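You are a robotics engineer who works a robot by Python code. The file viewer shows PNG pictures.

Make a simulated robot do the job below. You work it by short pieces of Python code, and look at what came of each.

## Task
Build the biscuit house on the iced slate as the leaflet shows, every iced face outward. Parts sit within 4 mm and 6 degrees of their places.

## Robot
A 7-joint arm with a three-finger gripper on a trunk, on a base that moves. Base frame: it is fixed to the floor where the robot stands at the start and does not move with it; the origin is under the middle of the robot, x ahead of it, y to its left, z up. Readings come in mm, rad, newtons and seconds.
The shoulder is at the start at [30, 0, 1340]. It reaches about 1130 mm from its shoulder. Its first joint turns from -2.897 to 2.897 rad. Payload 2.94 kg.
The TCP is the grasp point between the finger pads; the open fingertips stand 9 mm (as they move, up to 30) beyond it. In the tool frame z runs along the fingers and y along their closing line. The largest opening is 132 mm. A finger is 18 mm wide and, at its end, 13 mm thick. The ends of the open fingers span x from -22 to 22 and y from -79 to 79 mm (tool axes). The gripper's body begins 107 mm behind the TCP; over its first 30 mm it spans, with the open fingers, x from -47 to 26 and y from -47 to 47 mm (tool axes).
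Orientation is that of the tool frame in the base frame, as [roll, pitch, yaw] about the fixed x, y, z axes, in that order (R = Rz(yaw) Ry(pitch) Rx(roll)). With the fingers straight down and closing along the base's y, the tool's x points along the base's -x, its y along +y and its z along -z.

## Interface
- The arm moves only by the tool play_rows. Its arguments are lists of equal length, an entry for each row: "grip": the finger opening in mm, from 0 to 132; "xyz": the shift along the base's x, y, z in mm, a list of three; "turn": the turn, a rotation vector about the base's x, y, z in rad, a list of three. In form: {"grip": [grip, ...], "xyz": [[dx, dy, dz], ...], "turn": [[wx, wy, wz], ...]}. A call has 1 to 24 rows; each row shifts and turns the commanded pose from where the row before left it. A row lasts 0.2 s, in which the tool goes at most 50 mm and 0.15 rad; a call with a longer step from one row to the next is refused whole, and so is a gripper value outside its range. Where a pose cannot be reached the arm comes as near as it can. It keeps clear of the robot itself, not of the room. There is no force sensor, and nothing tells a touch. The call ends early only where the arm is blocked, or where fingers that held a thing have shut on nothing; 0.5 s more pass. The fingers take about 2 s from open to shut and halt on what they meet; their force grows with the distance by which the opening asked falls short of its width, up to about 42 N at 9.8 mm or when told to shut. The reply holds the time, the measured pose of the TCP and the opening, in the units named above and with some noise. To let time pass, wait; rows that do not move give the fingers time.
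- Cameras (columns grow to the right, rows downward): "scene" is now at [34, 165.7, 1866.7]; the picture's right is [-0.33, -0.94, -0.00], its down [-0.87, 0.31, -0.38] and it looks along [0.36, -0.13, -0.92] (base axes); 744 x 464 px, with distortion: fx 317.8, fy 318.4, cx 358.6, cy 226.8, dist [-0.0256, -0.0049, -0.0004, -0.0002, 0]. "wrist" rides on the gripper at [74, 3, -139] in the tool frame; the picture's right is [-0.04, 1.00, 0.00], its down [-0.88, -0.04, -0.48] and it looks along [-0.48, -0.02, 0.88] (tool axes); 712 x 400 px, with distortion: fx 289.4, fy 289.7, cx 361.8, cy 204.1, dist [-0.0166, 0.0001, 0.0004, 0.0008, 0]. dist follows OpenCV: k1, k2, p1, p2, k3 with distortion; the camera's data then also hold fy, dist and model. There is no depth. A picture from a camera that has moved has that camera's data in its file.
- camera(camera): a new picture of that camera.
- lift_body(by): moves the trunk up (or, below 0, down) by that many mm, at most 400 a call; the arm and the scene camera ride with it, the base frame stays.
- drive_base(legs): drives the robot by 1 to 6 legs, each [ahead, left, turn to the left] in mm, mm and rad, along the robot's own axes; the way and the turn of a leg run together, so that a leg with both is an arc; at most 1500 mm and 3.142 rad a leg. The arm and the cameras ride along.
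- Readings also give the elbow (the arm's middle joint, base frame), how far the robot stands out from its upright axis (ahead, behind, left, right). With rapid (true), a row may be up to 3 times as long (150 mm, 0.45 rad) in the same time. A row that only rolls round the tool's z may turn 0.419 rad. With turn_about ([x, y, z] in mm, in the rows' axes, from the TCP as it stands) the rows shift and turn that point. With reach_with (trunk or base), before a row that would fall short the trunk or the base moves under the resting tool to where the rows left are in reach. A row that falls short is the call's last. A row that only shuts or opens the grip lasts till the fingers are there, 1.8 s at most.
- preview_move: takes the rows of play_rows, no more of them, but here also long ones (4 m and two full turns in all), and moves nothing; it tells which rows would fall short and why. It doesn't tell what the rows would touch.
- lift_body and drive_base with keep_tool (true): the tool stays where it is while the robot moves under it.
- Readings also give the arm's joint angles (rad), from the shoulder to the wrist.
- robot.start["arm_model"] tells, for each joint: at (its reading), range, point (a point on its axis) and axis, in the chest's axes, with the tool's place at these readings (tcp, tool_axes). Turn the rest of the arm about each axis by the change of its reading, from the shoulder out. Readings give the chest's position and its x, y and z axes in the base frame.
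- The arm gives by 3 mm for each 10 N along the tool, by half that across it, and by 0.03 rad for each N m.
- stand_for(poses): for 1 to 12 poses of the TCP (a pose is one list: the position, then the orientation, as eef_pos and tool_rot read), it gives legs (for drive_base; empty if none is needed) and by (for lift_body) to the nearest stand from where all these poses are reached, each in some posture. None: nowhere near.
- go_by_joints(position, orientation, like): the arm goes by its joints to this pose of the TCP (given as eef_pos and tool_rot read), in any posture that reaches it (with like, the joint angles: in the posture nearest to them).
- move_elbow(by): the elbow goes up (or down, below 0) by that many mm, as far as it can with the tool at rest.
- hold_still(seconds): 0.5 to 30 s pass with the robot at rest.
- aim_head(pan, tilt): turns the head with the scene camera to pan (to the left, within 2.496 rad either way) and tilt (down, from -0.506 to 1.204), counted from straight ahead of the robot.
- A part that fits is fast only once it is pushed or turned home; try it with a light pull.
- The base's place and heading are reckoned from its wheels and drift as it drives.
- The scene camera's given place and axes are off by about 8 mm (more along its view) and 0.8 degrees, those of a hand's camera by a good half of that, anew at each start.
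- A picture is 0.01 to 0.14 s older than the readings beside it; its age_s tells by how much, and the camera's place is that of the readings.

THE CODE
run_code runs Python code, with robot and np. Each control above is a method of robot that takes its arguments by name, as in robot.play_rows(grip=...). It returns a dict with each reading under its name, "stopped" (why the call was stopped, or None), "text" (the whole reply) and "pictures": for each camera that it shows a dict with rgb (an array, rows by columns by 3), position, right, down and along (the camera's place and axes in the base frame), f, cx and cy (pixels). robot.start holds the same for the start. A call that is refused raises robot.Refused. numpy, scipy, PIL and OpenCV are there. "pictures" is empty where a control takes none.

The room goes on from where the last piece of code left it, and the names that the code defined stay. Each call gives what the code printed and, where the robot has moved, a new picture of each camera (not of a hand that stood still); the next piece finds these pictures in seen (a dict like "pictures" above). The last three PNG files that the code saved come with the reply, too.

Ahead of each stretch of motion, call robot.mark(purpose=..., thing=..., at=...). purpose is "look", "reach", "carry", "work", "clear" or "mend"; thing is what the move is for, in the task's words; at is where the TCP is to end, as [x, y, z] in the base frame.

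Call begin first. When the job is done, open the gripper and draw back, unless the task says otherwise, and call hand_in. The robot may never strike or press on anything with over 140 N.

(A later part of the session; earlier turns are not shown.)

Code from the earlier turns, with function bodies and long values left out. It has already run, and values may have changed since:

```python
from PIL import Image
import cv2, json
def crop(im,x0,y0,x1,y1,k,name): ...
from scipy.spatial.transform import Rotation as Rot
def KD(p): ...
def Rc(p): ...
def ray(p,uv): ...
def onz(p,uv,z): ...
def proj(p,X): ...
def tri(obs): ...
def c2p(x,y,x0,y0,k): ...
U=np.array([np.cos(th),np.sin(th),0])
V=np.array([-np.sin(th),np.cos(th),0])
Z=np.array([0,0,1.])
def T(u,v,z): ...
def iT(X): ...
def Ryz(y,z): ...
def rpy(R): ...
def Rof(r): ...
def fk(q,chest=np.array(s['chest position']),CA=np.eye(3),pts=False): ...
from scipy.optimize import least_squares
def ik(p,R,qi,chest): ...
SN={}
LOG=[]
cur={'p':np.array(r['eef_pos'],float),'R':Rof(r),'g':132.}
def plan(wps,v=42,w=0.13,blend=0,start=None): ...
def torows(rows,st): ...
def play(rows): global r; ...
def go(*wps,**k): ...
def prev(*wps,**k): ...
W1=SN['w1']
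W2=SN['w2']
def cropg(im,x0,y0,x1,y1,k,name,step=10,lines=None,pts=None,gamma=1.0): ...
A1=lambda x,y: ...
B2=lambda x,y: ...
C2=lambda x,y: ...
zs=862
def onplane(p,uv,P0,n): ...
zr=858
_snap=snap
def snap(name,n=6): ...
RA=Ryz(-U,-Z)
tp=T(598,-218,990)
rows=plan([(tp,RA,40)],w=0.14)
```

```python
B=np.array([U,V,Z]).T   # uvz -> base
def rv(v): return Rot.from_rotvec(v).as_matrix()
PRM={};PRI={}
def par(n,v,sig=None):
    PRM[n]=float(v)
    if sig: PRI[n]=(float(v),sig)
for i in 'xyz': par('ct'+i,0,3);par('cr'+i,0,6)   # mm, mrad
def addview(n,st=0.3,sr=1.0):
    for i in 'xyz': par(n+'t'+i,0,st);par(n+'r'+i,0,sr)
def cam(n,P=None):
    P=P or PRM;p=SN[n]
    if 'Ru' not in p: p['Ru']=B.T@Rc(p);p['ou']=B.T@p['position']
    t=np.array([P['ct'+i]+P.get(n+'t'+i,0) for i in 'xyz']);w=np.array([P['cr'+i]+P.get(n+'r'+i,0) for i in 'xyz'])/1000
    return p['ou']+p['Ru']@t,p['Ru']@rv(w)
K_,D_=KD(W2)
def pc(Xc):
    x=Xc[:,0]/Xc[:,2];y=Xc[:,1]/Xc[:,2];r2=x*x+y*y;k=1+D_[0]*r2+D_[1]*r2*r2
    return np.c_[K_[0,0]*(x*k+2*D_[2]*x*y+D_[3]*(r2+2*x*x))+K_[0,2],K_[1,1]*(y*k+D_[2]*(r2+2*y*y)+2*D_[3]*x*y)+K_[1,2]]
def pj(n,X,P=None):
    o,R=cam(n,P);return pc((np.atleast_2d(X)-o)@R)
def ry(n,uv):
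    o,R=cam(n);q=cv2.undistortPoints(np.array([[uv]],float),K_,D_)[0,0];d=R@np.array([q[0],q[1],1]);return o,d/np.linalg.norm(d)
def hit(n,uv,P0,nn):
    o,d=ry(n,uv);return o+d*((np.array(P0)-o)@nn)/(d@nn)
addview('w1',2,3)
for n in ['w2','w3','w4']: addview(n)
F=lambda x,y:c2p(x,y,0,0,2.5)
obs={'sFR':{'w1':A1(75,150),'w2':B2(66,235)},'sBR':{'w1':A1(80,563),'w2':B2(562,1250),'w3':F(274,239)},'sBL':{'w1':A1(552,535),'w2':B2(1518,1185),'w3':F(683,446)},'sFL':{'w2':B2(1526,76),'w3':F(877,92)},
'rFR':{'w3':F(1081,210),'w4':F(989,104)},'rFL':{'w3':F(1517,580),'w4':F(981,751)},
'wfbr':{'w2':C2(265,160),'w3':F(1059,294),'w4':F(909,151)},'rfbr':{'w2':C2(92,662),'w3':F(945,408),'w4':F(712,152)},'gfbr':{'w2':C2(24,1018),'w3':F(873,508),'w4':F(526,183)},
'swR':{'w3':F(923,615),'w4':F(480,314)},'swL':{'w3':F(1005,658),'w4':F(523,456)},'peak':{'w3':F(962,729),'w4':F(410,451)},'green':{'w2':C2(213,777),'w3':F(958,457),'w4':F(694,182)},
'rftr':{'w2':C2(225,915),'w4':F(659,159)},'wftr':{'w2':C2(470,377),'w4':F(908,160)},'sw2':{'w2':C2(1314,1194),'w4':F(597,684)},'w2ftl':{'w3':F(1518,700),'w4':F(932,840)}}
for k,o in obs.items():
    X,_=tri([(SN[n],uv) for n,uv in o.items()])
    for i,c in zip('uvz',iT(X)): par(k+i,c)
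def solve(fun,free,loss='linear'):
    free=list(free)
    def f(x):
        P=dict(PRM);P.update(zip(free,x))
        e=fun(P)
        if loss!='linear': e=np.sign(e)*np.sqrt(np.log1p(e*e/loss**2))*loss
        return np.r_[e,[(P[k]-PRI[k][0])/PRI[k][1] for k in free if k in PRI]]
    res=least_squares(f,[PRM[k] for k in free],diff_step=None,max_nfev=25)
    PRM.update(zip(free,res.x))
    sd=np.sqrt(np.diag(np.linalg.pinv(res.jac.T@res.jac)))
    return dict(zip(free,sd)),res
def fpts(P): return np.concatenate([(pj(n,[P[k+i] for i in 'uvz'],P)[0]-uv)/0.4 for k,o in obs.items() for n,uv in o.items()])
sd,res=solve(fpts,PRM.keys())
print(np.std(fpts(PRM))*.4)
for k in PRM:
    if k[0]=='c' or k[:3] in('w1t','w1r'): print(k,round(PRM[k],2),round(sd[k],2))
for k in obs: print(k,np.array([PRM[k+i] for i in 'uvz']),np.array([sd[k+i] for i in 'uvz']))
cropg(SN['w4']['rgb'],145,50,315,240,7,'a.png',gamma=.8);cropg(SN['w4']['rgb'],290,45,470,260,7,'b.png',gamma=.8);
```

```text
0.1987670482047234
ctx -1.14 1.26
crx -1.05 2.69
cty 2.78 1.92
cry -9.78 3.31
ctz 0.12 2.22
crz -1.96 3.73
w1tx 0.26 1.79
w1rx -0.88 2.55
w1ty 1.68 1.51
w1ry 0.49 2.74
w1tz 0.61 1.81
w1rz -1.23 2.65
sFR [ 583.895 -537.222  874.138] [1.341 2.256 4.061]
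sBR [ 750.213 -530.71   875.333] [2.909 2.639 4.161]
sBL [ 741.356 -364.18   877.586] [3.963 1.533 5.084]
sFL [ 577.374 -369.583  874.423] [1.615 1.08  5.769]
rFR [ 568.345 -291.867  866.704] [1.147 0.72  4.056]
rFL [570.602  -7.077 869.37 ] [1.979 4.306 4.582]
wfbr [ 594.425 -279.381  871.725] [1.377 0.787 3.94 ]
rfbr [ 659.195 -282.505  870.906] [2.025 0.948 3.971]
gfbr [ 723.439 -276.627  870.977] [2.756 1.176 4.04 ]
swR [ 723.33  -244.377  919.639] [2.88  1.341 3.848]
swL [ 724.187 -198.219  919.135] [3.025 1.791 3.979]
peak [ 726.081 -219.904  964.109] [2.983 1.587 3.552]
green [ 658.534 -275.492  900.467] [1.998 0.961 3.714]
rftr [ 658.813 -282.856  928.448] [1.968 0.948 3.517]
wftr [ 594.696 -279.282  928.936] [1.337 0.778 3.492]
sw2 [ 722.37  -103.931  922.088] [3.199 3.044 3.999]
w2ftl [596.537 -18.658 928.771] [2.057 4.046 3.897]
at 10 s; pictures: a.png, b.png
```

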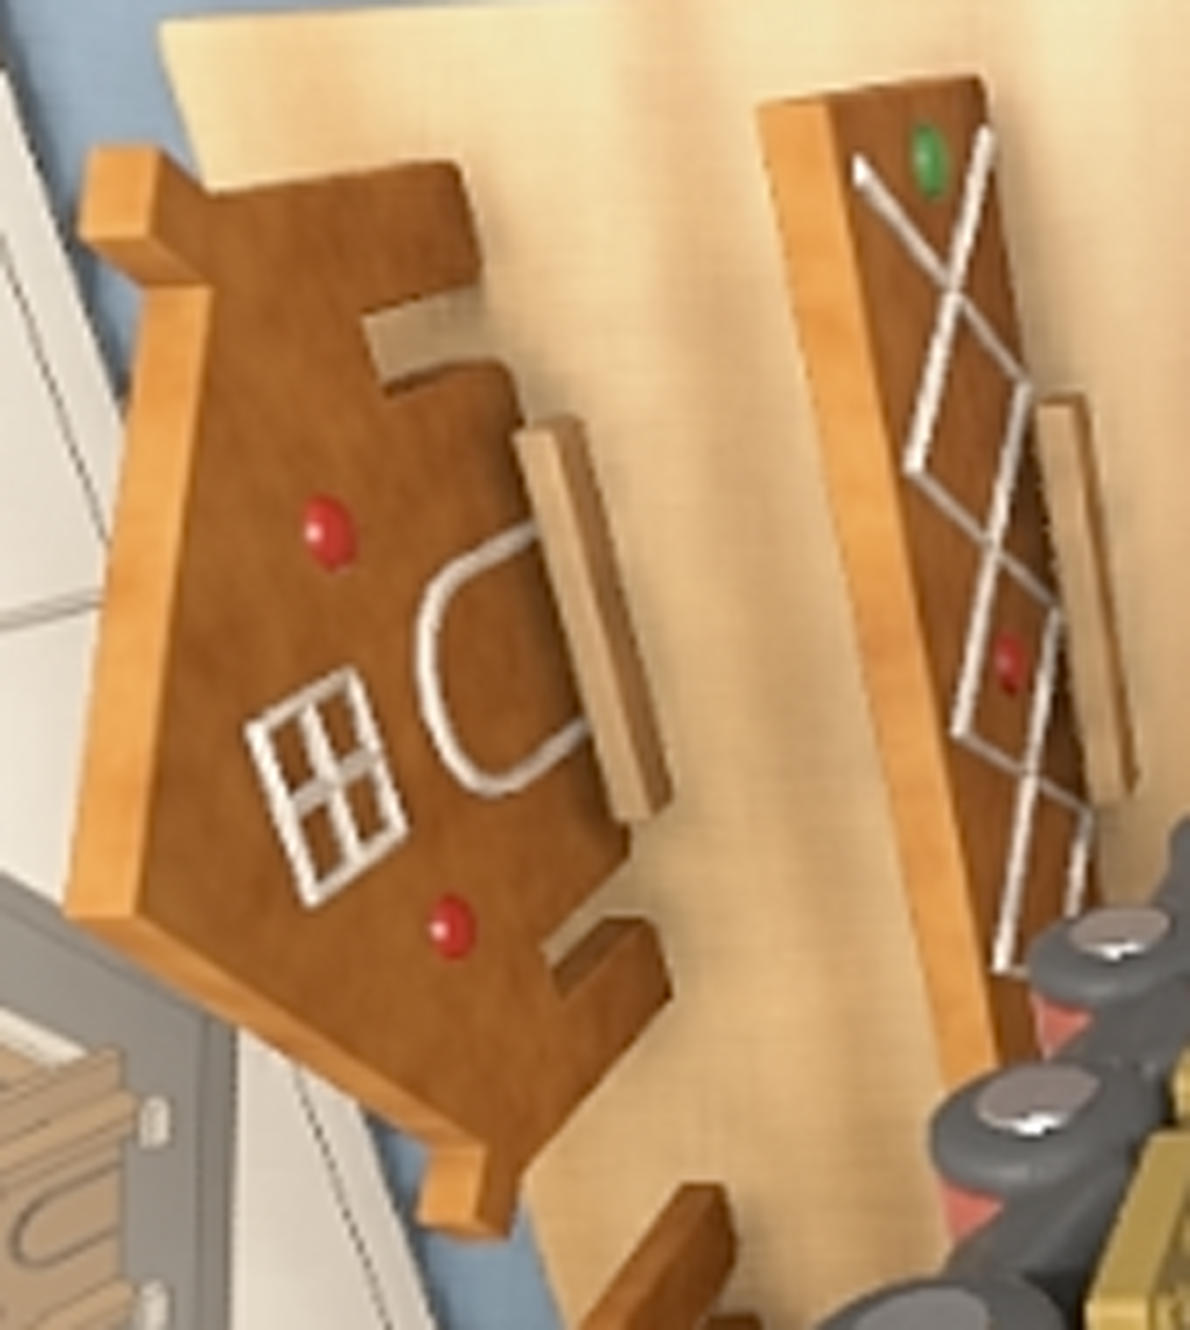

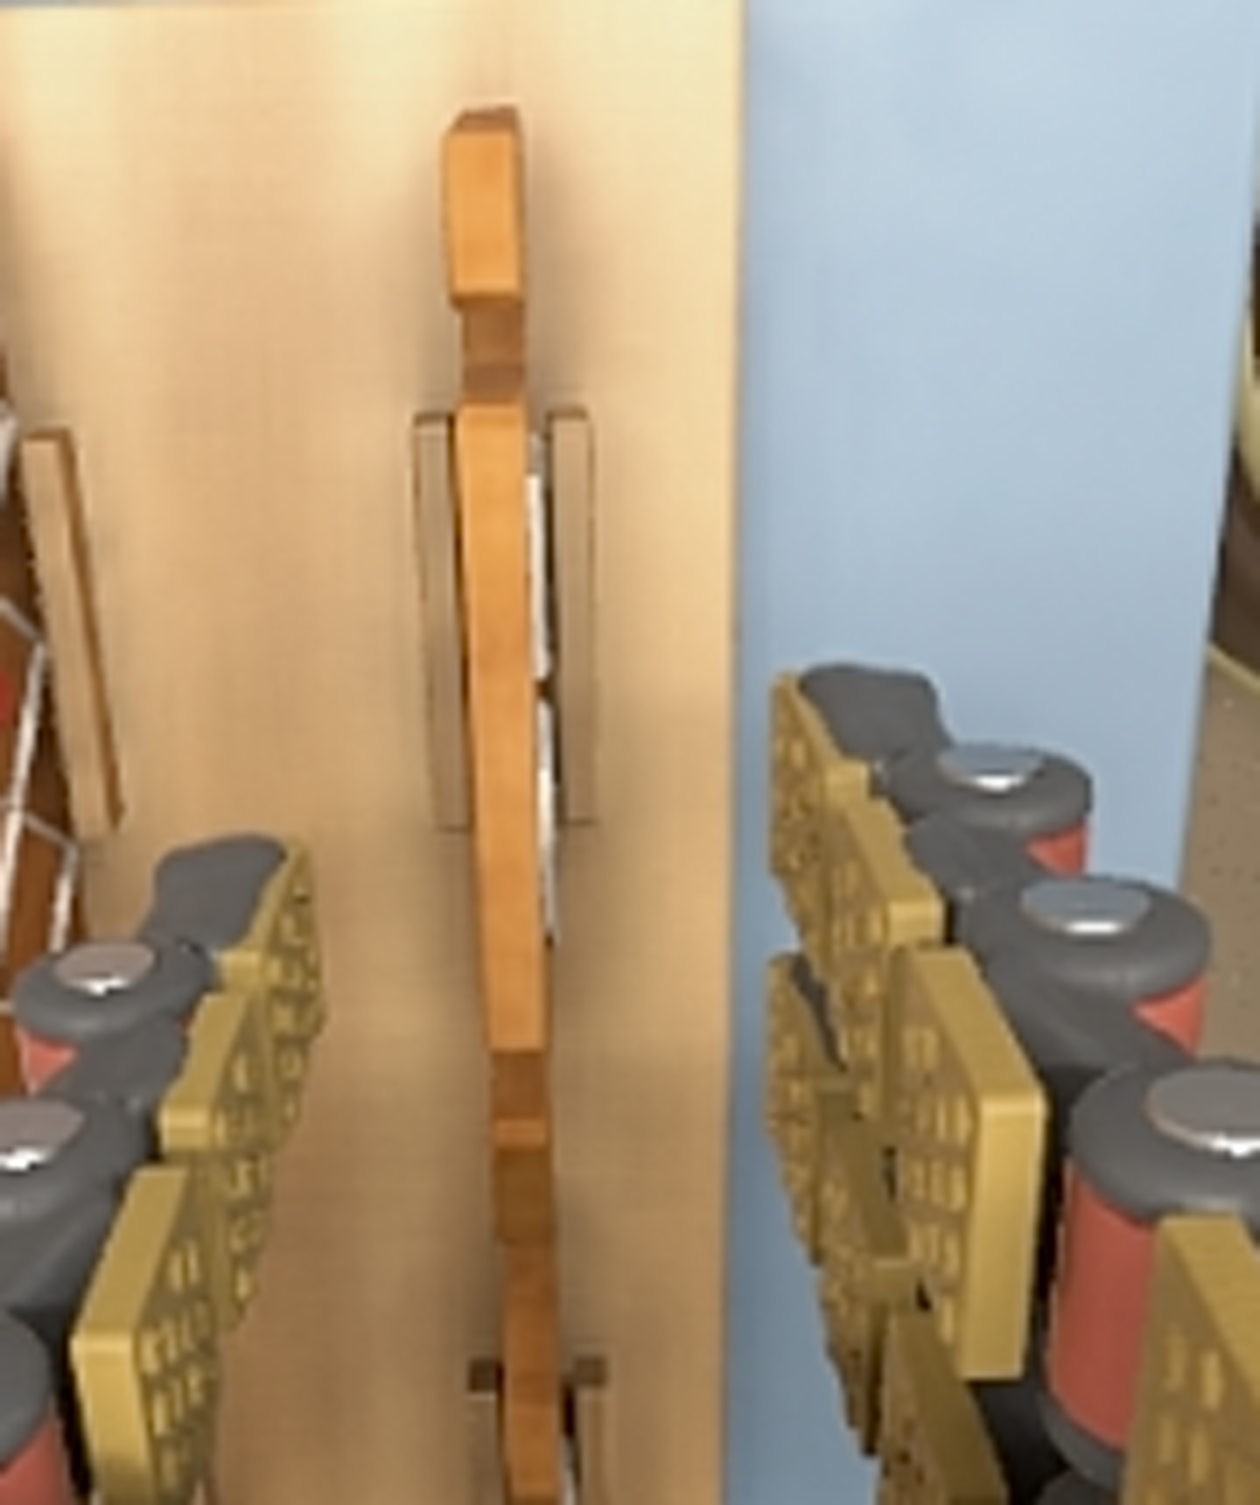

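```python
from scipy.ndimage import map_coordinates
for k in obs:
    for i in 'uvz': PRM.pop(k+i,None)
for k,v in dict(T=7,Tr=7,Lw=60,Hw=57,cw=39.5,sw=4.3,hw=28,Lg=56.5,cg=38,sg=4.5,hg=29,Hp=93,al=39,ls=49,lh=8,lt=8.5,Lr=62,Hr=57.5,Su=83.3,Sv=83.3,St=10,bc=38,bo=7.2,bw=2.5,bl=31,bh=8,bh1=6,ba=1,so=64,sl=8,ch=1.5,cv=4).items(): par(k,v,2)
SHP=list('T Tr Lw Hw cw sw hw Lg cg sg hg Hp al ls lh lt Lr Hr Su Sv St bc bo bw bl bh bh1 ba so sl ch cv'.split())
def sym(h): return h+[(-a,b) for a,b in h[::-1] if a!=0]
def poly(kind,P):
    if kind=='wall':
        L,H,c,w,h,a,b=[P[k] for k in 'Lw Hw cw sw hw ch cv'.split()]
        return sym([(L,0),(L,H),(c+w+a,H),(c+w,H-b),(c+w,h),(c-w,h),(c-w,H-b),(c-w-a,H)]),P['T']/2
    if kind=='roof': return sym([(P['Lr'],0),(P['Lr'],P['Hr'])]),P['Tr']/2
    if kind=='gable':
        L,c,w,h,Hp,a,b=[P[k] for k in 'Lg cg sg hg Hp ch cv'.split()];al=np.radians(P['al'])
        d=np.array([np.cos(al),-np.sin(al)]);n=np.array([np.sin(al),np.cos(al)])
        p0=np.array([P['ls'],Hp-P['ls']*np.tan(al)]);p1=p0+n*P['lh'];p2=p1+d*P['lt'];p3=p2-n*(p2[0]-L)/n[0]
        return sym([(c-w-a,0),(c-w,b),(c-w,h),(c+w,h),(c+w,b),(c+w+a,0),(L,0),tuple(p3),tuple(p2),tuple(p1),tuple(p0),(0,Hp)]),P['T']/2
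def prism(pl,t,o,R):
    pl=np.array(pl,float);n=len(pl)
    X=np.r_[np.c_[pl[:,0],np.full(n,t),pl[:,1]],np.c_[pl[:,0],np.full(n,-t),pl[:,1]]]
    return X@R.T+o
Rz=lambda d:rv([0,0,np.radians(d)])
par('zr',871);par('zs',875);par('Scu',663);par('Scv',-450.5);par('Syaw',2.3)
KIND={}
def addpart(n,kind,u,v,yaw=90):
    KIND[n]=kind;par(n+'u',u,10);par(n+'v',v,10);par(n+'y',yaw,1.5);par(n+'l',0,0.3)
addpart('W1','wall',598,-219.3);addpart('W2','wall',599,-79);addpart('R1','roof',662.7,-220);addpart('R2','roof',663.5,-80);addpart('G1','gable',727.3,-220.5);addpart('G2','gable',728,-80.5)
def ppose(n,P=None):
    P=P or PRM
    return np.array([P[n+'u'],P[n+'v'],P['zs'] if n.endswith('p') else P['zr']]),Rz(P[n+'y'])@rv([np.radians(P[n+'l']),0,0])
def build(name,P,view=None):
    if name=='S':
        o=np.array([P['Scu'],P['Scv'],P['zs']]);R=Rz(P['Syaw']);R2=R@Rz(90)
        out=[prism(sym([(P['Su'],-P['St']),(P['Su'],0)]),P['Sv'],o,R)]
        bp=sym([(P['bw'],0),(P['bw'],P['bh1']),(P['ba'],P['bh'])])
        for a in(-1,1):
            for b in(-1,1):
                out.append(prism(bp,P['bl'],o+R@[0,a*P['bc']+b*P['bo'],0],R2))
                out.append(prism(bp,P['sl'],o+R@[b*P['so'],a*P['bc'],0],R))
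        return out
    if name in CUSTOM: return [prism(*poly(KIND[name],P),*CUSTOM[name](P,view))]
    return [prism(*poly(KIND[name],P),*ppose(name,P))]
CUSTOM={}
def edges(n): return [(i,(i+1)%n) for i in range(n)]+[(n+i,n+(i+1)%n) for i in range(n)]+[(i,n+i) for i in range(n)]
def faces(n): return [list(range(n)),list(range(n,2*n))]+[[i,(i+1)%n,n+(i+1)%n,n+i] for i in range(n)]
def inpoly(q,pl):
    c=np.zeros(len(q),bool)
    for a,b in zip(pl,np.roll(pl,-1,0)):
        c^=((a[1]>q[:,1])!=(b[1]>q[:,1]))&(q[:,0]<(b[0]-a[0])*(q[:,1]-a[1])/(b[1]-a[1]+1e-12)+a[0])
    return c
def visible(o,X,prs):
    vis=np.ones(len(X),bool);D=X-o;L=np.linalg.norm(D,axis=1);D=D/L[:,None]
    for Vv in prs:
        for f in faces(len(Vv)//2):
            Q=Vv[f];c=Q.mean(0);_,_,vt=np.linalg.svd(Q-c);t=((c-o)@vt[2])/(D@vt[2]+1e-12)
            m=(t>0)&(t<L-0.3)&vis
            if m.any(): vis[np.where(m)[0][inpoly((o+D[m]*t[m,None]-c)@vt[:2].T,(Q-c)@vt[:2].T)]]=False
    return vis
MASK={}
def mkmask(polys):
    m=np.zeros((400,712),np.uint8)
    for pl in polys: cv2.fillPoly(m,[np.array(pl,np.int32)],1)
    m[364:]=1;m=cv2.dilate(m,np.ones((7,7),np.uint8));m[:3]=1;m[:,:3]=1;m[:,-3:]=1;return m>0
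MASK[132]=mkmask([[(225,180),(250,180),(257,213),(195,300),(170,320),(215,390),(140,400),(90,285),(146,237),(186,202)],[(492,148),(520,148),(565,165),(612,195),(622,222),(688,235),(620,400),(520,370),(555,330),(480,225)]])
MASK[40]=mkmask([[(312,165),(335,163),(337,195),(305,270),(272,370),(210,390),(257,240),(278,208),(291,183)],[(400,140),(424,140),(447,155),(464,177),(489,205),(550,340),(600,400),(452,370),(434,300),(420,292),(399,215)]])
VW={}
def samples(n):
    objs,mask=VW[n];prs=[q for o in objs for q in build(o,PRM,n)];own=[o for o in objs for q in build(o,PRM,n)]
    Vv=np.concatenate(prs);o,R=cam(n);uv=pj(n,Vv);dep=(Vv-o)@R[:,2];I=[];off=0;ow=[]
    for q,on in zip(prs,own):
        for a,b in edges(len(q)//2):
            a+=off;b+=off;l=np.linalg.norm(uv[a]-uv[b])
            if l<3 or l>1500 or min(dep[a],dep[b])<30: continue
            m=max(1,int((l-2)/2.5))
            for t in (np.arange(m)+.5)/m: I.append((a,b,(1+t*(l-2))/l));ow.append(on)
        off+=len(q)
    I=np.array(I);a=I[:,0].astype(int);b=I[:,1].astype(int);t=I[:,2:3];X=Vv[a]*(1-t)+Vv[b]*t;x=pj(n,X)
    ok=(x[:,0]>0)&(x[:,0]<711)&(x[:,1]>0)&(x[:,1]<399)
    ok[ok]=~mask[x[ok,1].round().astype(int),x[ok,0].round().astype(int)]
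    ok[ok]=visible(o,X[ok],prs)
    d=pj(n,X+(Vv[b]-Vv[a])*1e-3)-x;d/=np.linalg.norm(d,axis=1)[:,None]
    return a[ok],b[ok],t[ok],x[ok],np.c_[-d[ok,1],d[ok,0]],np.array(ow)[ok]
def match(n,rad=2.0,thr=7):
    a,b,t,x,nr,ow=samples(n);im=SN[n]['rgb'].astype(float);ss=np.arange(-rad-.5,rad+.51,.25)
    Q=x[:,None]+nr[:,None]*ss[None,:,None];tg=np.c_[nr[:,1],-nr[:,0]][:,None]
    pr=sum(np.stack([map_coordinates(im[...,c],[(Q+k*tg)[...,1],(Q+k*tg)[...,0]],order=3,mode='nearest') for c in range(3)],-1) for k in(-.8,0,.8))/3
    g=np.linalg.norm(pr[:,4:]-pr[:,:-4],axis=-1);s2=ss[2:-2]
    lm=(g[:,1:-1]>=g[:,:-2])&(g[:,1:-1]>g[:,2:]);sc=np.where(lm,g[:,1:-1]*np.exp(-.5*(s2[1:-1]/(rad*.7))**2),0)
    j=sc.argmax(1)+1;i=np.arange(len(j));ok=(sc.max(1)>0)&(g[i,j]>thr)
    dd=s2[j]+.25*.5*(g[i,j-1]-g[i,j+1])/(g[i,j-1]-2*g[i,j]+g[i,j+1]-1e-9)
    # drop samples with a parallel model edge very near
    from scipy.spatial import cKDTree
    wt=np.minimum(1,g[i,j]/25)
    for p_,q_ in cKDTree(x).query_pairs(2.0):
        if (a[p_],b[p_])!=(a[q_],b[q_]) and abs(nr[p_]@nr[q_])>.8: wt[p_]=min(wt[p_],.3);wt[q_]=min(wt[q_],.3)
    return a[ok],b[ok],t[ok],(x+nr*dd[:,None])[ok],nr[ok],wt[ok],ow[ok]
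def eres(n,M,P):
    a,b,t,y,nr,wt,ow=M;Vv=np.concatenate([q for o in VW[n][0] for q in build(o,P,n)])
    return ((pj(n,Vv[a]*(1-t)+Vv[b]*t,P)-y)*nr).sum(1)*wt
def fit(views,free,rads=(3,2,1.5),extra=None,only=None):
    for rad in rads:
        Ms={n:match(n,rad) for n in views}
        if only: Ms={n:tuple(x[np.isin(M[6],only)] for x in M) for n,M in Ms.items()}
        sd,res=solve(lambda P:np.concatenate([eres(n,M,P)/.5 for n,M in Ms.items()]+([extra(P)] if extra else [])),free,loss=1.0)
    print({n:(len(M[0]),round(float(np.median(np.abs(eres(n,M,PRM)))),2)) for n,M in Ms.items()})
    return sd
def show(n,x0=0,y0=0,x1=712,y1=400,k=2.5,name='a.png',gamma=.8):
    x=samples(n)[3];c=cropg(SN[n]['rgb'],x0,y0,x1,y1,k,None,gamma=gamma)
    for q in x: cv2.circle(c,(int(((q[0]-x0+.5)*k-.5)*16),int(((q[1]-y0+.5)*k-.5)*16)),20,(0,255,0),-1,cv2.LINE_AA,4)
    Image.fromarray(c).save(name)
def pr(sd,keys=None): print('; '.join(f'{k} {PRM[k]:.2f}±{sd[k]:.2f}' for k in (keys or sd) if k in sd))
RACK=['W1','W2','R1','R2','G1','G2']
for n,g in dict(w1=132,w2=132,w3=40,w4=40).items(): VW[n]=(['S']+RACK,MASK[g])
VW['w4']=(RACK,MASK[40])
import time;t0=time.time()
sd=fit(list(VW),list(PRM));print(time.time()-t0);pr(sd)
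show('w2',170,0,712,240,3.3,'a.png');show('w3',100,0,620,320,3.3,'b.png');show('w4',140,40,420,350,4,'c.png')
```

```text
{'w1': (584, 0.12), 'w2': (1665, 0.11), 'w3': (1316, 0.14), 'w4': (983, 0.11)}
8.163248777389526
ctx -0.09±0.76; crx -3.13±0.95; cty 2.91±1.68; cry -8.94±2.25; ctz -0.28±2.09; crz -4.21±2.57; w1tx 1.24±1.21; w1rx -0.29±1.51; w1ty 1.58±1.12; w1ry -0.30±1.62; w1tz 2.67±1.18; w1rz 0.92±0.84; w2tx -0.31±0.27; w2rx 0.41±0.76; w2ty -0.23±0.25; w2ry 1.33±0.75; w2tz 0.35±0.23; w2rz -0.81±0.67; w3tx 0.37±0.22; w3rx 0.19±0.74; w3ty 0.10±0.23; w3ry -1.15±0.67; w3tz -0.15±0.20; w3rz -0.33±0.62; w4tx -0.09±0.28; w4rx -0.65±0.83; w4ty 0.12±0.27; w4ry -0.40±0.82; w4tz -0.26±0.24; w4rz 0.92±0.71; T 6.68±0.05; Tr 6.70±0.06; Lw 59.02±0.30; Hw 58.57±0.34; cw 39.58±0.21; sw 4.67±0.10; hw 28.68±0.34; Lg 55.35±0.29; cg 37.41±0.20; sg 4.31±0.07; hg 30.54±0.30; Hp 96.11±0.53; al 40.13±0.14; ls 47.94±0.26; lh 8.89±0.15; lt 9.23±0.18; Lr 61.31±0.32; Hr 58.53±0.33; Su 83.74±0.42; Sv 83.61±0.42; St 11.61±0.18; bc 37.58±0.19; bo 7.60±0.05; bw 3.08±0.05; bl 29.48±0.18; bh 9.44±0.11; bh1 5.30±0.14; ba 1.97±0.03; so 64.37±0.33; sl 7.78±0.11; ch 1.43±0.14; cv 3.12±0.18; zr 872.50±3.00; zs 876.91±3.01; Scu 663.84±1.12; Scv -449.21±1.12; Syaw 2.24±0.19; W1u 597.41±0.90; W1v -220.21±0.73; W1y 89.67±0.19; W1l -0.14±0.08; W2u 598.07±1.20; W2v -78.05±1.22; W2y 89.63±0.19; W2l -0.00±0.10; R1u 661.41±1.14; R1v -220.75±0.84; R1y 89.73±0.20; R1l 0.06±0.11; R2u 662.16±1.39; R2v -78.63±1.29; R2y 89.65±0.20; R2l 0.00±0.12; G1u 725.68±1.42; G1v -220.95±0.98; G1y 89.65±0.21; G1l -0.21±0.13; G2u 726.44±1.64; G2v -78.80±1.38; G2y 89.70±0.20; G2l -0.12±0.11
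at 10 s; pictures: a.png, b.png, c.png
```

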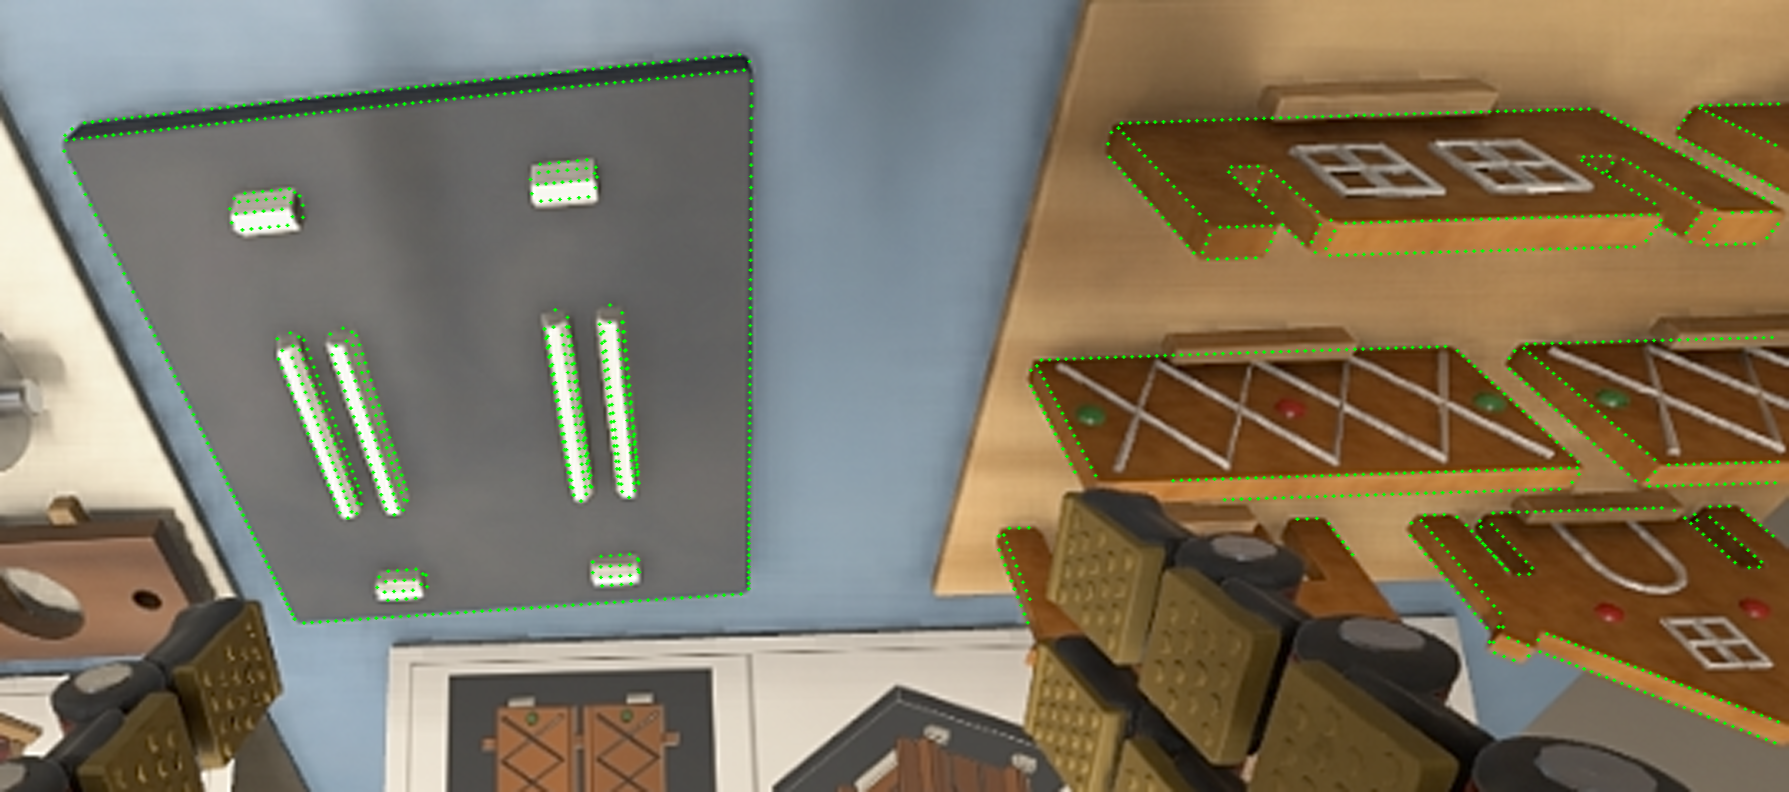

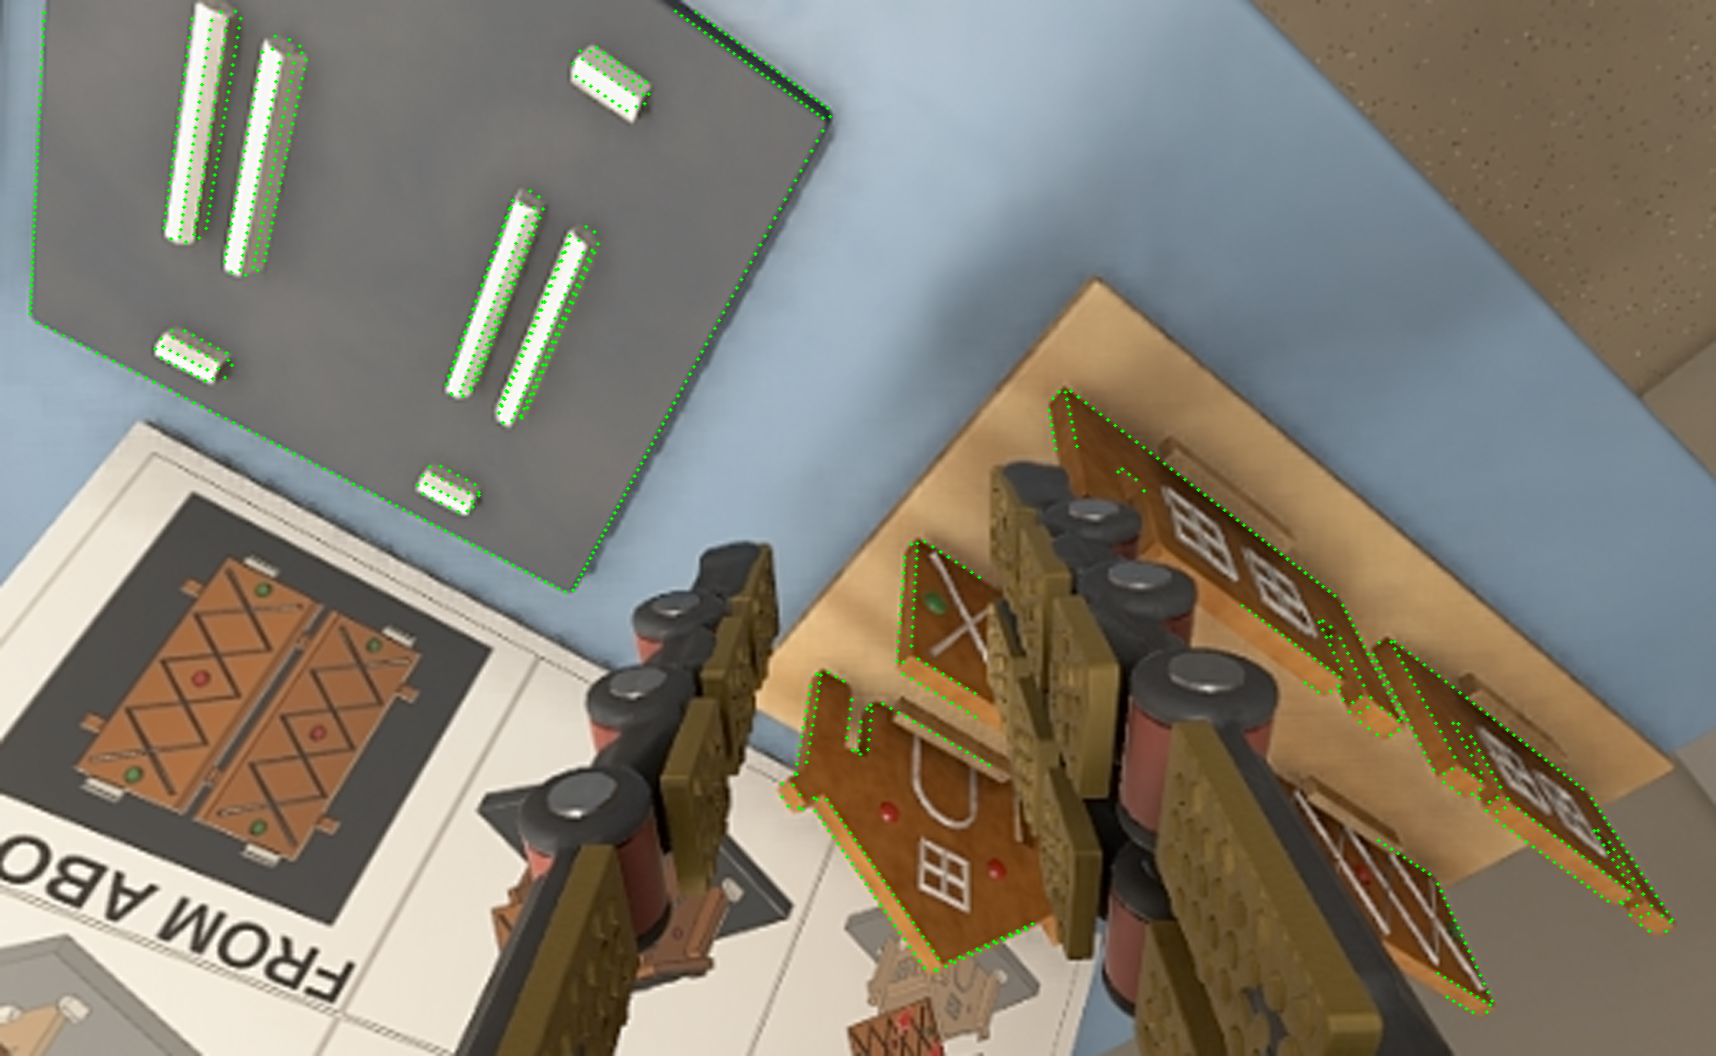

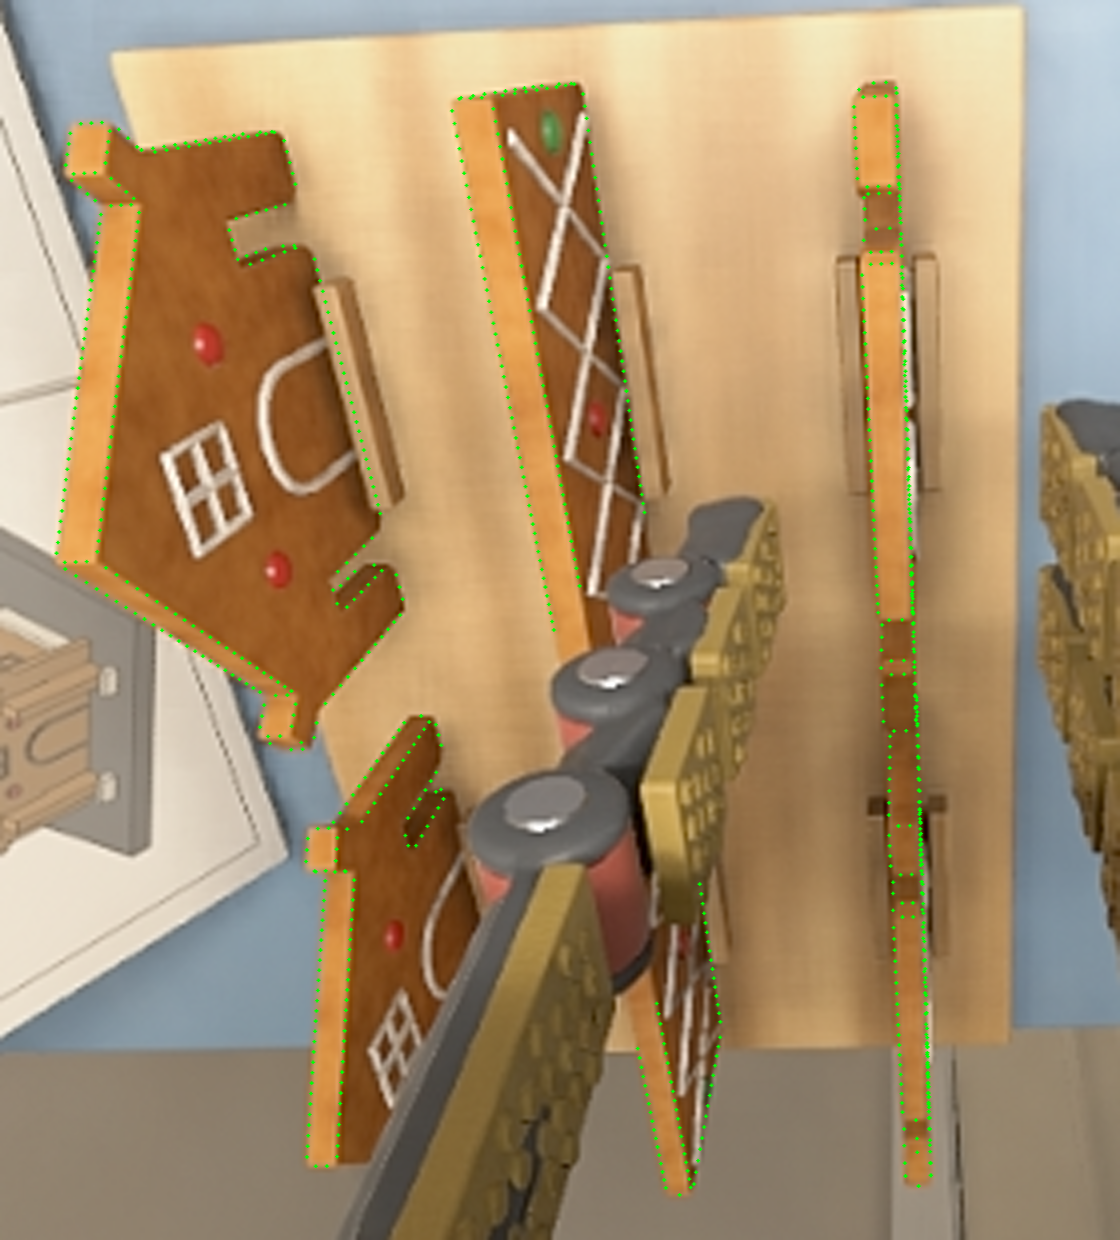

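```python
def mount():
    ns=[n for n in SN if 'r' in SN[n]]
    t=np.mean([Rof(SN[n]['r']).T@(SN[n]['position']-SN[n]['r']['eef_pos']) for n in ns],0)
    R=Rot.from_matrix([Rof(SN[n]['r']).T@Rc(SN[n]) for n in ns]).mean().as_matrix()
    return t,R
MT=mount()
def tool(n,P=None):   # tool pose in uvz, from the camera's fitted pose
    P=P or PRM;o,R=cam(n,P)
    Rn=R@rv(np.array([P['cr'+i] for i in 'xyz'])/1000).T;on=o-Rn@np.array([P['ct'+i] for i in 'xyz'])
    Rt=Rn@MT[1].T;return on-Rt@MT[0],Rt
def intool(n,uv,ax,val):
    o,d=ry(n,uv);p,R=tool(n);o=R.T@(o-p);d=R.T@d;return o+d*(val-o[ax])/d[ax]
E=lambda x,y:c2p(x,y,290,45,7)
for q,x in [((775,680),22),((308,843),9),((325,1020),-9),((770,960),-4),((835,770),22),((258,955),9),((888,905),22),((212,1115),9),((985,1100),22),((135,1340),9),((935,680),22),((160,855),9),((1090,790),22),((1210,940),22)]: print(q,intool('w4',E(*q),0,x))
for q,x in [((493,149),22),((248.5,182),9)]: print(q,intool('w2',q,0,x))
for n in ['w2','w3','w4']: print(tool(n)[0],iT(SN[n]['r']['eef_pos']),iT(SN[n]['cmd']['p']))
o,R=ppose('W1')
for q in [(640,210),(835,203),(750,303),(962,300),(940,200),(1275,290)]: print(R.T@(hit('w2',C2(*q),o+R[:,1]*4,R[:,1])-o))
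o,R=ppose('G1')
for q in [(250,725),(312,905),(352,670),(330,530)]: print(R.T@(hit('w4',c2p(*q,145,50,7),o+R[:,1]*4,R[:,1])-o))
o,R=ppose('R1')
for q in [(213,777),(183,777),(245,777),(272,890),(147,675)]: print(R.T@(hit('w2',C2(*q),o+R[:,1]*4,R[:,1])-o))
```

```text
(775, 680) [22.    21.694 25.822]
(308, 843) [  9.    -18.788  26.215]
(325, 1020) [ -9.    -18.994  27.879]
(770, 960) [-4.    21.825 26.615]
(835, 770) [22.    23.602  2.608]
(258, 955) [  9.    -20.391   2.352]
(888, 905) [ 22.     23.471 -23.09 ]
(212, 1115) [  9.    -20.417 -23.495]
(985, 1100) [ 22.     24.374 -49.002]
(135, 1340) [  9.    -21.139 -49.267]
(935, 680) [22.    34.724 24.043]
(160, 855) [  9.    -31.598  24.701]
(1090, 790) [22.    40.741 -3.689]
(1210, 940) [ 22.     41.382 -30.132]
(493, 149) [22.    68.094  6.428]
(248.5, 182) [  9.    -64.193   5.027]
[ 619.665 -397.199 1018.576] [ 619.515 -396.463 1018.8  ] [ 622. -400. 1015.]
[ 609.293 -322.001 1006.962] [ 609.796 -321.822 1007.2  ] [ 612.    -324.167 1004.583]
[ 595.225 -216.273  992.736] [ 595.717 -216.723  992.3  ] [ 598. -218.  990.]
[-25.77    4.     21.076]
[-4.572  4.    20.823]
[-26.132   4.     45.474]
[-5.353  4.    46.264]
[ 6.785  4.    20.854]
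[26.276  4.    45.949]
[-9.532  4.    72.536]
[ 9.639  4.    72.538]
[-9.134  4.    53.211]
[-23.051   4.     49.403]
[-54.639   4.     30.176]
[-58.402   4.     29.946]
[-50.63    4.     30.419]
[-55.227   4.     54.005]
[-55.717   4.      5.724]
at 10 s; pictures: none, as the robot has not moved
```

```python
FO=[(E(775,680),22,1,'f1'),(E(308,843),9,-1,'f1'),(E(770,960),-4,1,'f1'),(E(888,905),22,1,'f2'),(E(212,1115),9,-1,'f2'),(E(985,1100),22,1,'f3'),(E(135,1340),9,-1,'f3'),((493,149),22,1,'f4'),((248.5,182),9,-1,'f4')]
par('f1y',20.15,.3);par('f1z',27,3);par('f2y',22,3);par('f2z',-23,9);par('f3y',22,3);par('f3z',-49,9);par('f4y',65.85,.4);par('f4z',7,3);par('fx',0,.5);par('fy',0,.3)
def fing(P):
    o=MT[0]+MT[1]@np.array([P['ct'+i] for i in 'xyz']);R=MT[1]@rv(np.array([P['cr'+i] for i in 'xyz'])/1000)
    X=np.array([[x+P['fx'],sg*P[k+'y']+P['fy'],P[k+'z']] for q,x,sg,k in FO])
    return ((pc((X-o)@R)-np.array([f[0] for f in FO]))/.7).ravel()
sd=fit(list(VW),list(PRM),rads=(1.5,),extra=fing);pr(sd,[k for k in sd if k not in SHP])
print(tool('w4'))
def sync(n):
    p,R=tool(n);cur['p']=B@p;cur['R']=B@R
def goU(*wps,**k): return go(*[(B@np.array(w[0],float),None if w[1] is None else B@w[1])+tuple(w[2:]) for w in wps],**k)
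def Rdown(yaw): # tool x along direction yaw (deg) in uv
    return Rz(yaw)@np.diag([1,-1,-1.])
```

```text
{'w1': (594, 0.11), 'w2': (1667, 0.11), 'w3': (1318, 0.13), 'w4': (982, 0.11)}
ctx -1.18±0.35; crx -3.32±0.94; cty 1.99±0.83; cry -10.63±1.70; ctz 0.82±1.17; crz -2.19±1.90; w1tx 0.67±1.11; w1rx -0.08±1.50; w1ty 1.56±0.93; w1ry 0.05±1.56; w1tz 1.63±1.05; w1rz 1.13±0.79; w2tx -0.22±0.25; w2rx 0.26±0.75; w2ty -0.17±0.24; w2ry 1.36±0.73; w2tz 0.48±0.22; w2rz -0.96±0.64; w3tx 0.51±0.21; w3rx 0.38±0.74; w3ty 0.02±0.22; w3ry -0.99±0.66; w3tz -0.18±0.19; w3rz -0.32±0.61; w4tx -0.10±0.28; w4rx -0.52±0.83; w4ty 0.02±0.26; w4ry -0.35±0.80; w4tz -0.38±0.24; w4rz 0.99±0.70; zr 869.57±1.48; zs 874.20±1.56; Scu 664.92±0.82; Scv -450.79±0.55; Syaw 2.09±0.14; W1u 598.81±0.46; W1v -220.29±0.56; W1y 89.52±0.14; W1l -0.14±0.08; W2u 599.85±0.64; W2v -77.23±1.04; W2y 89.49±0.15; W2l -0.00±0.10; R1u 663.21±0.61; R1v -221.00±0.63; R1y 89.58±0.15; R1l 0.05±0.11; R2u 664.33±0.74; R2v -77.98±1.10; R2y 89.50±0.15; R2l -0.00±0.12; G1u 727.89±0.81; G1v -221.35±0.72; G1y 89.50±0.16; G1l -0.21±0.13; G2u 729.03±0.91; G2v -78.28±1.17; G2y 89.56±0.16; G2l -0.13±0.11; f1y 20.20±0.21; f1z 27.54±1.65; f2y 21.95±0.27; f2z -21.94±1.59; f3y 22.77±0.25; f3z -47.76±1.50; f4y 65.98±0.34; f4z 6.81±1.54; fx 0.32±0.39; fy 0.23±0.27
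(array([ 595.224, -216.438,  992.777]), array([[-0.001, -1.   , -0.   ],
       [-1.   ,  0.001, -0.002],
       [ 0.002,  0.   , -1.   ]]))
at 10 s; pictures: none, as the robot has not moved
```

```python
sync('w4')
g=[PRM['W1u'],PRM['W1v'],937]
robot.mark(purpose='reach',thing='first side wall',at=list(T(*g)))
goU((g,Rdown(PRM['W1y']-180),22,20));snap('w5');print(tool('w5'))
MASK[22]=mkmask([[(326,163),(350,161),(352,195),(325,270),(282,370),(210,390),(272,240),(293,208),(306,183)],[(384,138),(409,138),(432,153),(449,175),(474,203),(550,340),(600,400),(440,370),(414,300),(402,292),(383,215)]])
addview('w5');VW['w5']=(RACK,MASK[22])
sd=fit(list(VW),list(PRM),rads=(3,1.5),extra=fing);pr(sd,[k for k in sd if k not in SHP]);show('w5');print(tool('w5'))
```

```text
rows 3 t 10.7 uvz [ 598.813 -219.13   936.8  ] err [ 0.003  1.162 -0.2  ] rot err [ 0.005  0.002 -0.003] gap 22.5 q [0.052, 0.372, 0.843, 1.609, 0.021, 0.318, -1.63]
(array([ 598.107, -219.392,  937.062]), array([[-0.01 , -1.   , -0.003],
       [-1.   ,  0.01 ,  0.007],
       [-0.006,  0.003, -1.   ]]))
{'w1': (585, 0.12), 'w2': (1668, 0.12), 'w3': (1318, 0.14), 'w4': (983, 0.11), 'w5': (1006, 0.14)}
ctx -1.25±0.33; crx -3.00±0.78; cty 2.03±0.82; cry -10.16±1.63; ctz 0.59±1.14; crz -2.41±1.87; w1tx -0.21±1.05; w1rx -0.31±1.48; w1ty 1.31±0.92; w1ry 0.05±1.54; w1tz 1.22±1.01; w1rz 1.11±0.73; w2tx -0.25±0.25; w2rx 0.20±0.73; w2ty -0.22±0.24; w2ry 1.23±0.70; w2tz 0.52±0.21; w2rz -0.95±0.60; w3tx 0.58±0.20; w3rx 0.29±0.71; w3ty 0.03±0.21; w3ry -0.88±0.62; w3tz -0.13±0.19; w3rz -0.34±0.55; w4tx -0.08±0.22; w4rx -1.25±0.73; w4ty 0.21±0.22; w4ry -0.54±0.71; w4tz -0.09±0.19; w4rz 0.85±0.61; zr 868.78±1.40; zs 873.28±1.51; Scu 665.34±0.77; Scv -451.06±0.51; Syaw 2.11±0.14; W1u 598.83±0.39; W1v -219.80±0.49; W1y 89.55±0.14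; W1l -0.13±0.07; W2u 599.82±0.58; W2v -76.23±0.89; W2y 89.50±0.14; W2l -0.04±0.09; R1u 663.57±0.51; R1v -220.33±0.57; R1y 89.55±0.14; R1l -0.03±0.09; R2u 664.64±0.65; R2v -76.75±0.96; R2y 89.52±0.15; R2l -0.05±0.11; G1u 728.25±0.68; G1v -220.82±0.66; G1y 89.52±0.15; G1l -0.28±0.10; G2u 729.44±0.78; G2v -77.32±1.02; G2y 89.60±0.15; G2l -0.22±0.09; f1y 20.22±0.21; f1z 27.51±1.64; f2y 21.97±0.27; f2z -22.05±1.58; f3y 22.79±0.25; f3z -47.90±1.48; f4y 66.00±0.34; f4z 6.70±1.53; fx 0.39±0.39; fy 0.22±0.27; w5tx -0.04±0.22; w5rx 0.94±0.71; w5ty -0.16±0.21; w5ry 0.24±0.68; w5tz -0.38±0.22; w5rz 0.13±0.61
(array([ 598.082, -219.848,  937.253]), array([[-0.01 , -1.   , -0.003],
       [-1.   ,  0.01 ,  0.006],
       [-0.006,  0.003, -1.   ]]))
at 11 s; pictures: scene, wrist, a.png
```

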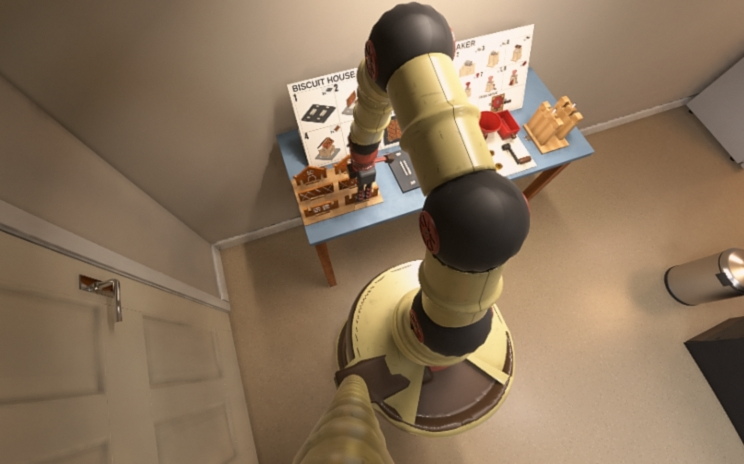

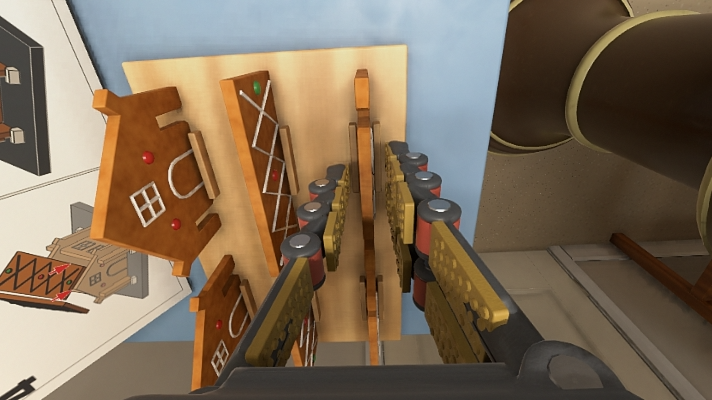

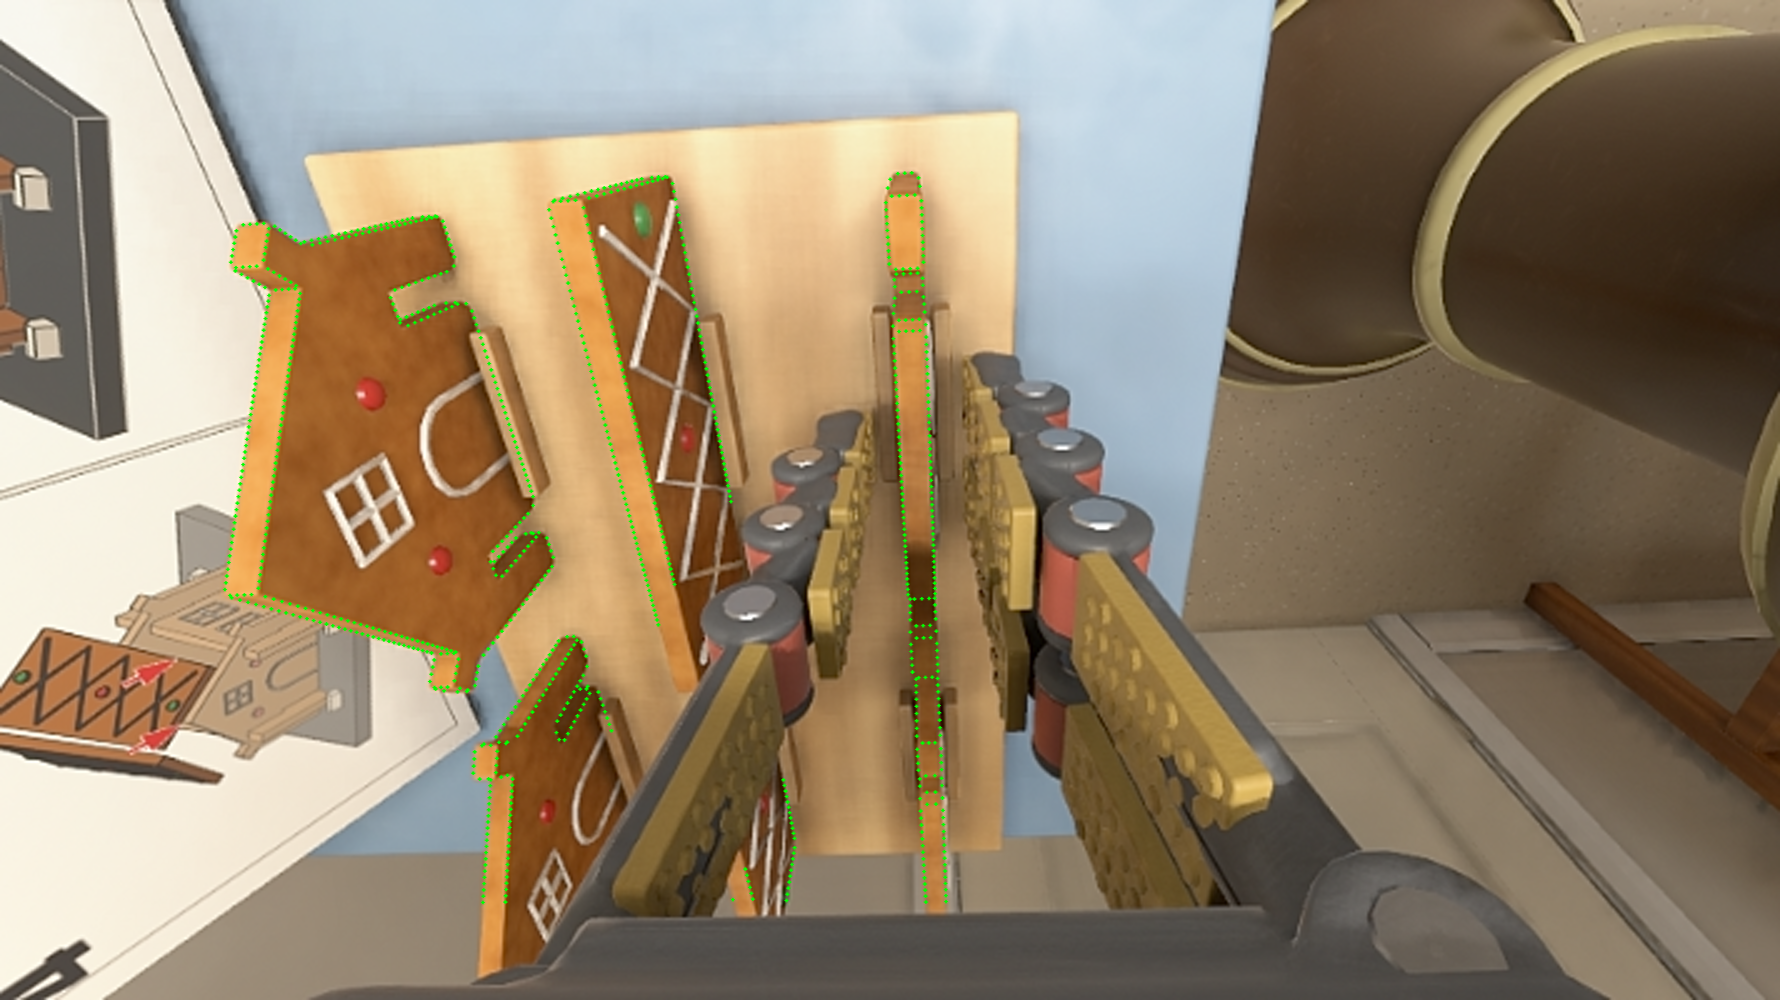

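```python
def grip(g): return play([(cur['p'],cur['R'],g)])
grip(2);snap('w6')
cropg(SN['w6']['rgb'],290,45,470,300,6,'a.png',gamma=.8);print(tool('w6'))
```

```text
rows 1 t 12.1 uvz [ 599.193 -219.257  936.7  ] err [ 0.383  1.035 -0.3  ] rot err [-0.001 -0.005 -0.001] gap 6.7 q [0.051, 0.368, 0.846, 1.613, 0.01, 0.307, -1.62]
(array([ 598.381, -219.644,  937.052]), array([[-0.01 , -1.   ,  0.005],
       [-1.   ,  0.011,  0.002],
       [-0.002, -0.005, -1.   ]]))
at 12 s; pictures: scene, wrist, a.png
```

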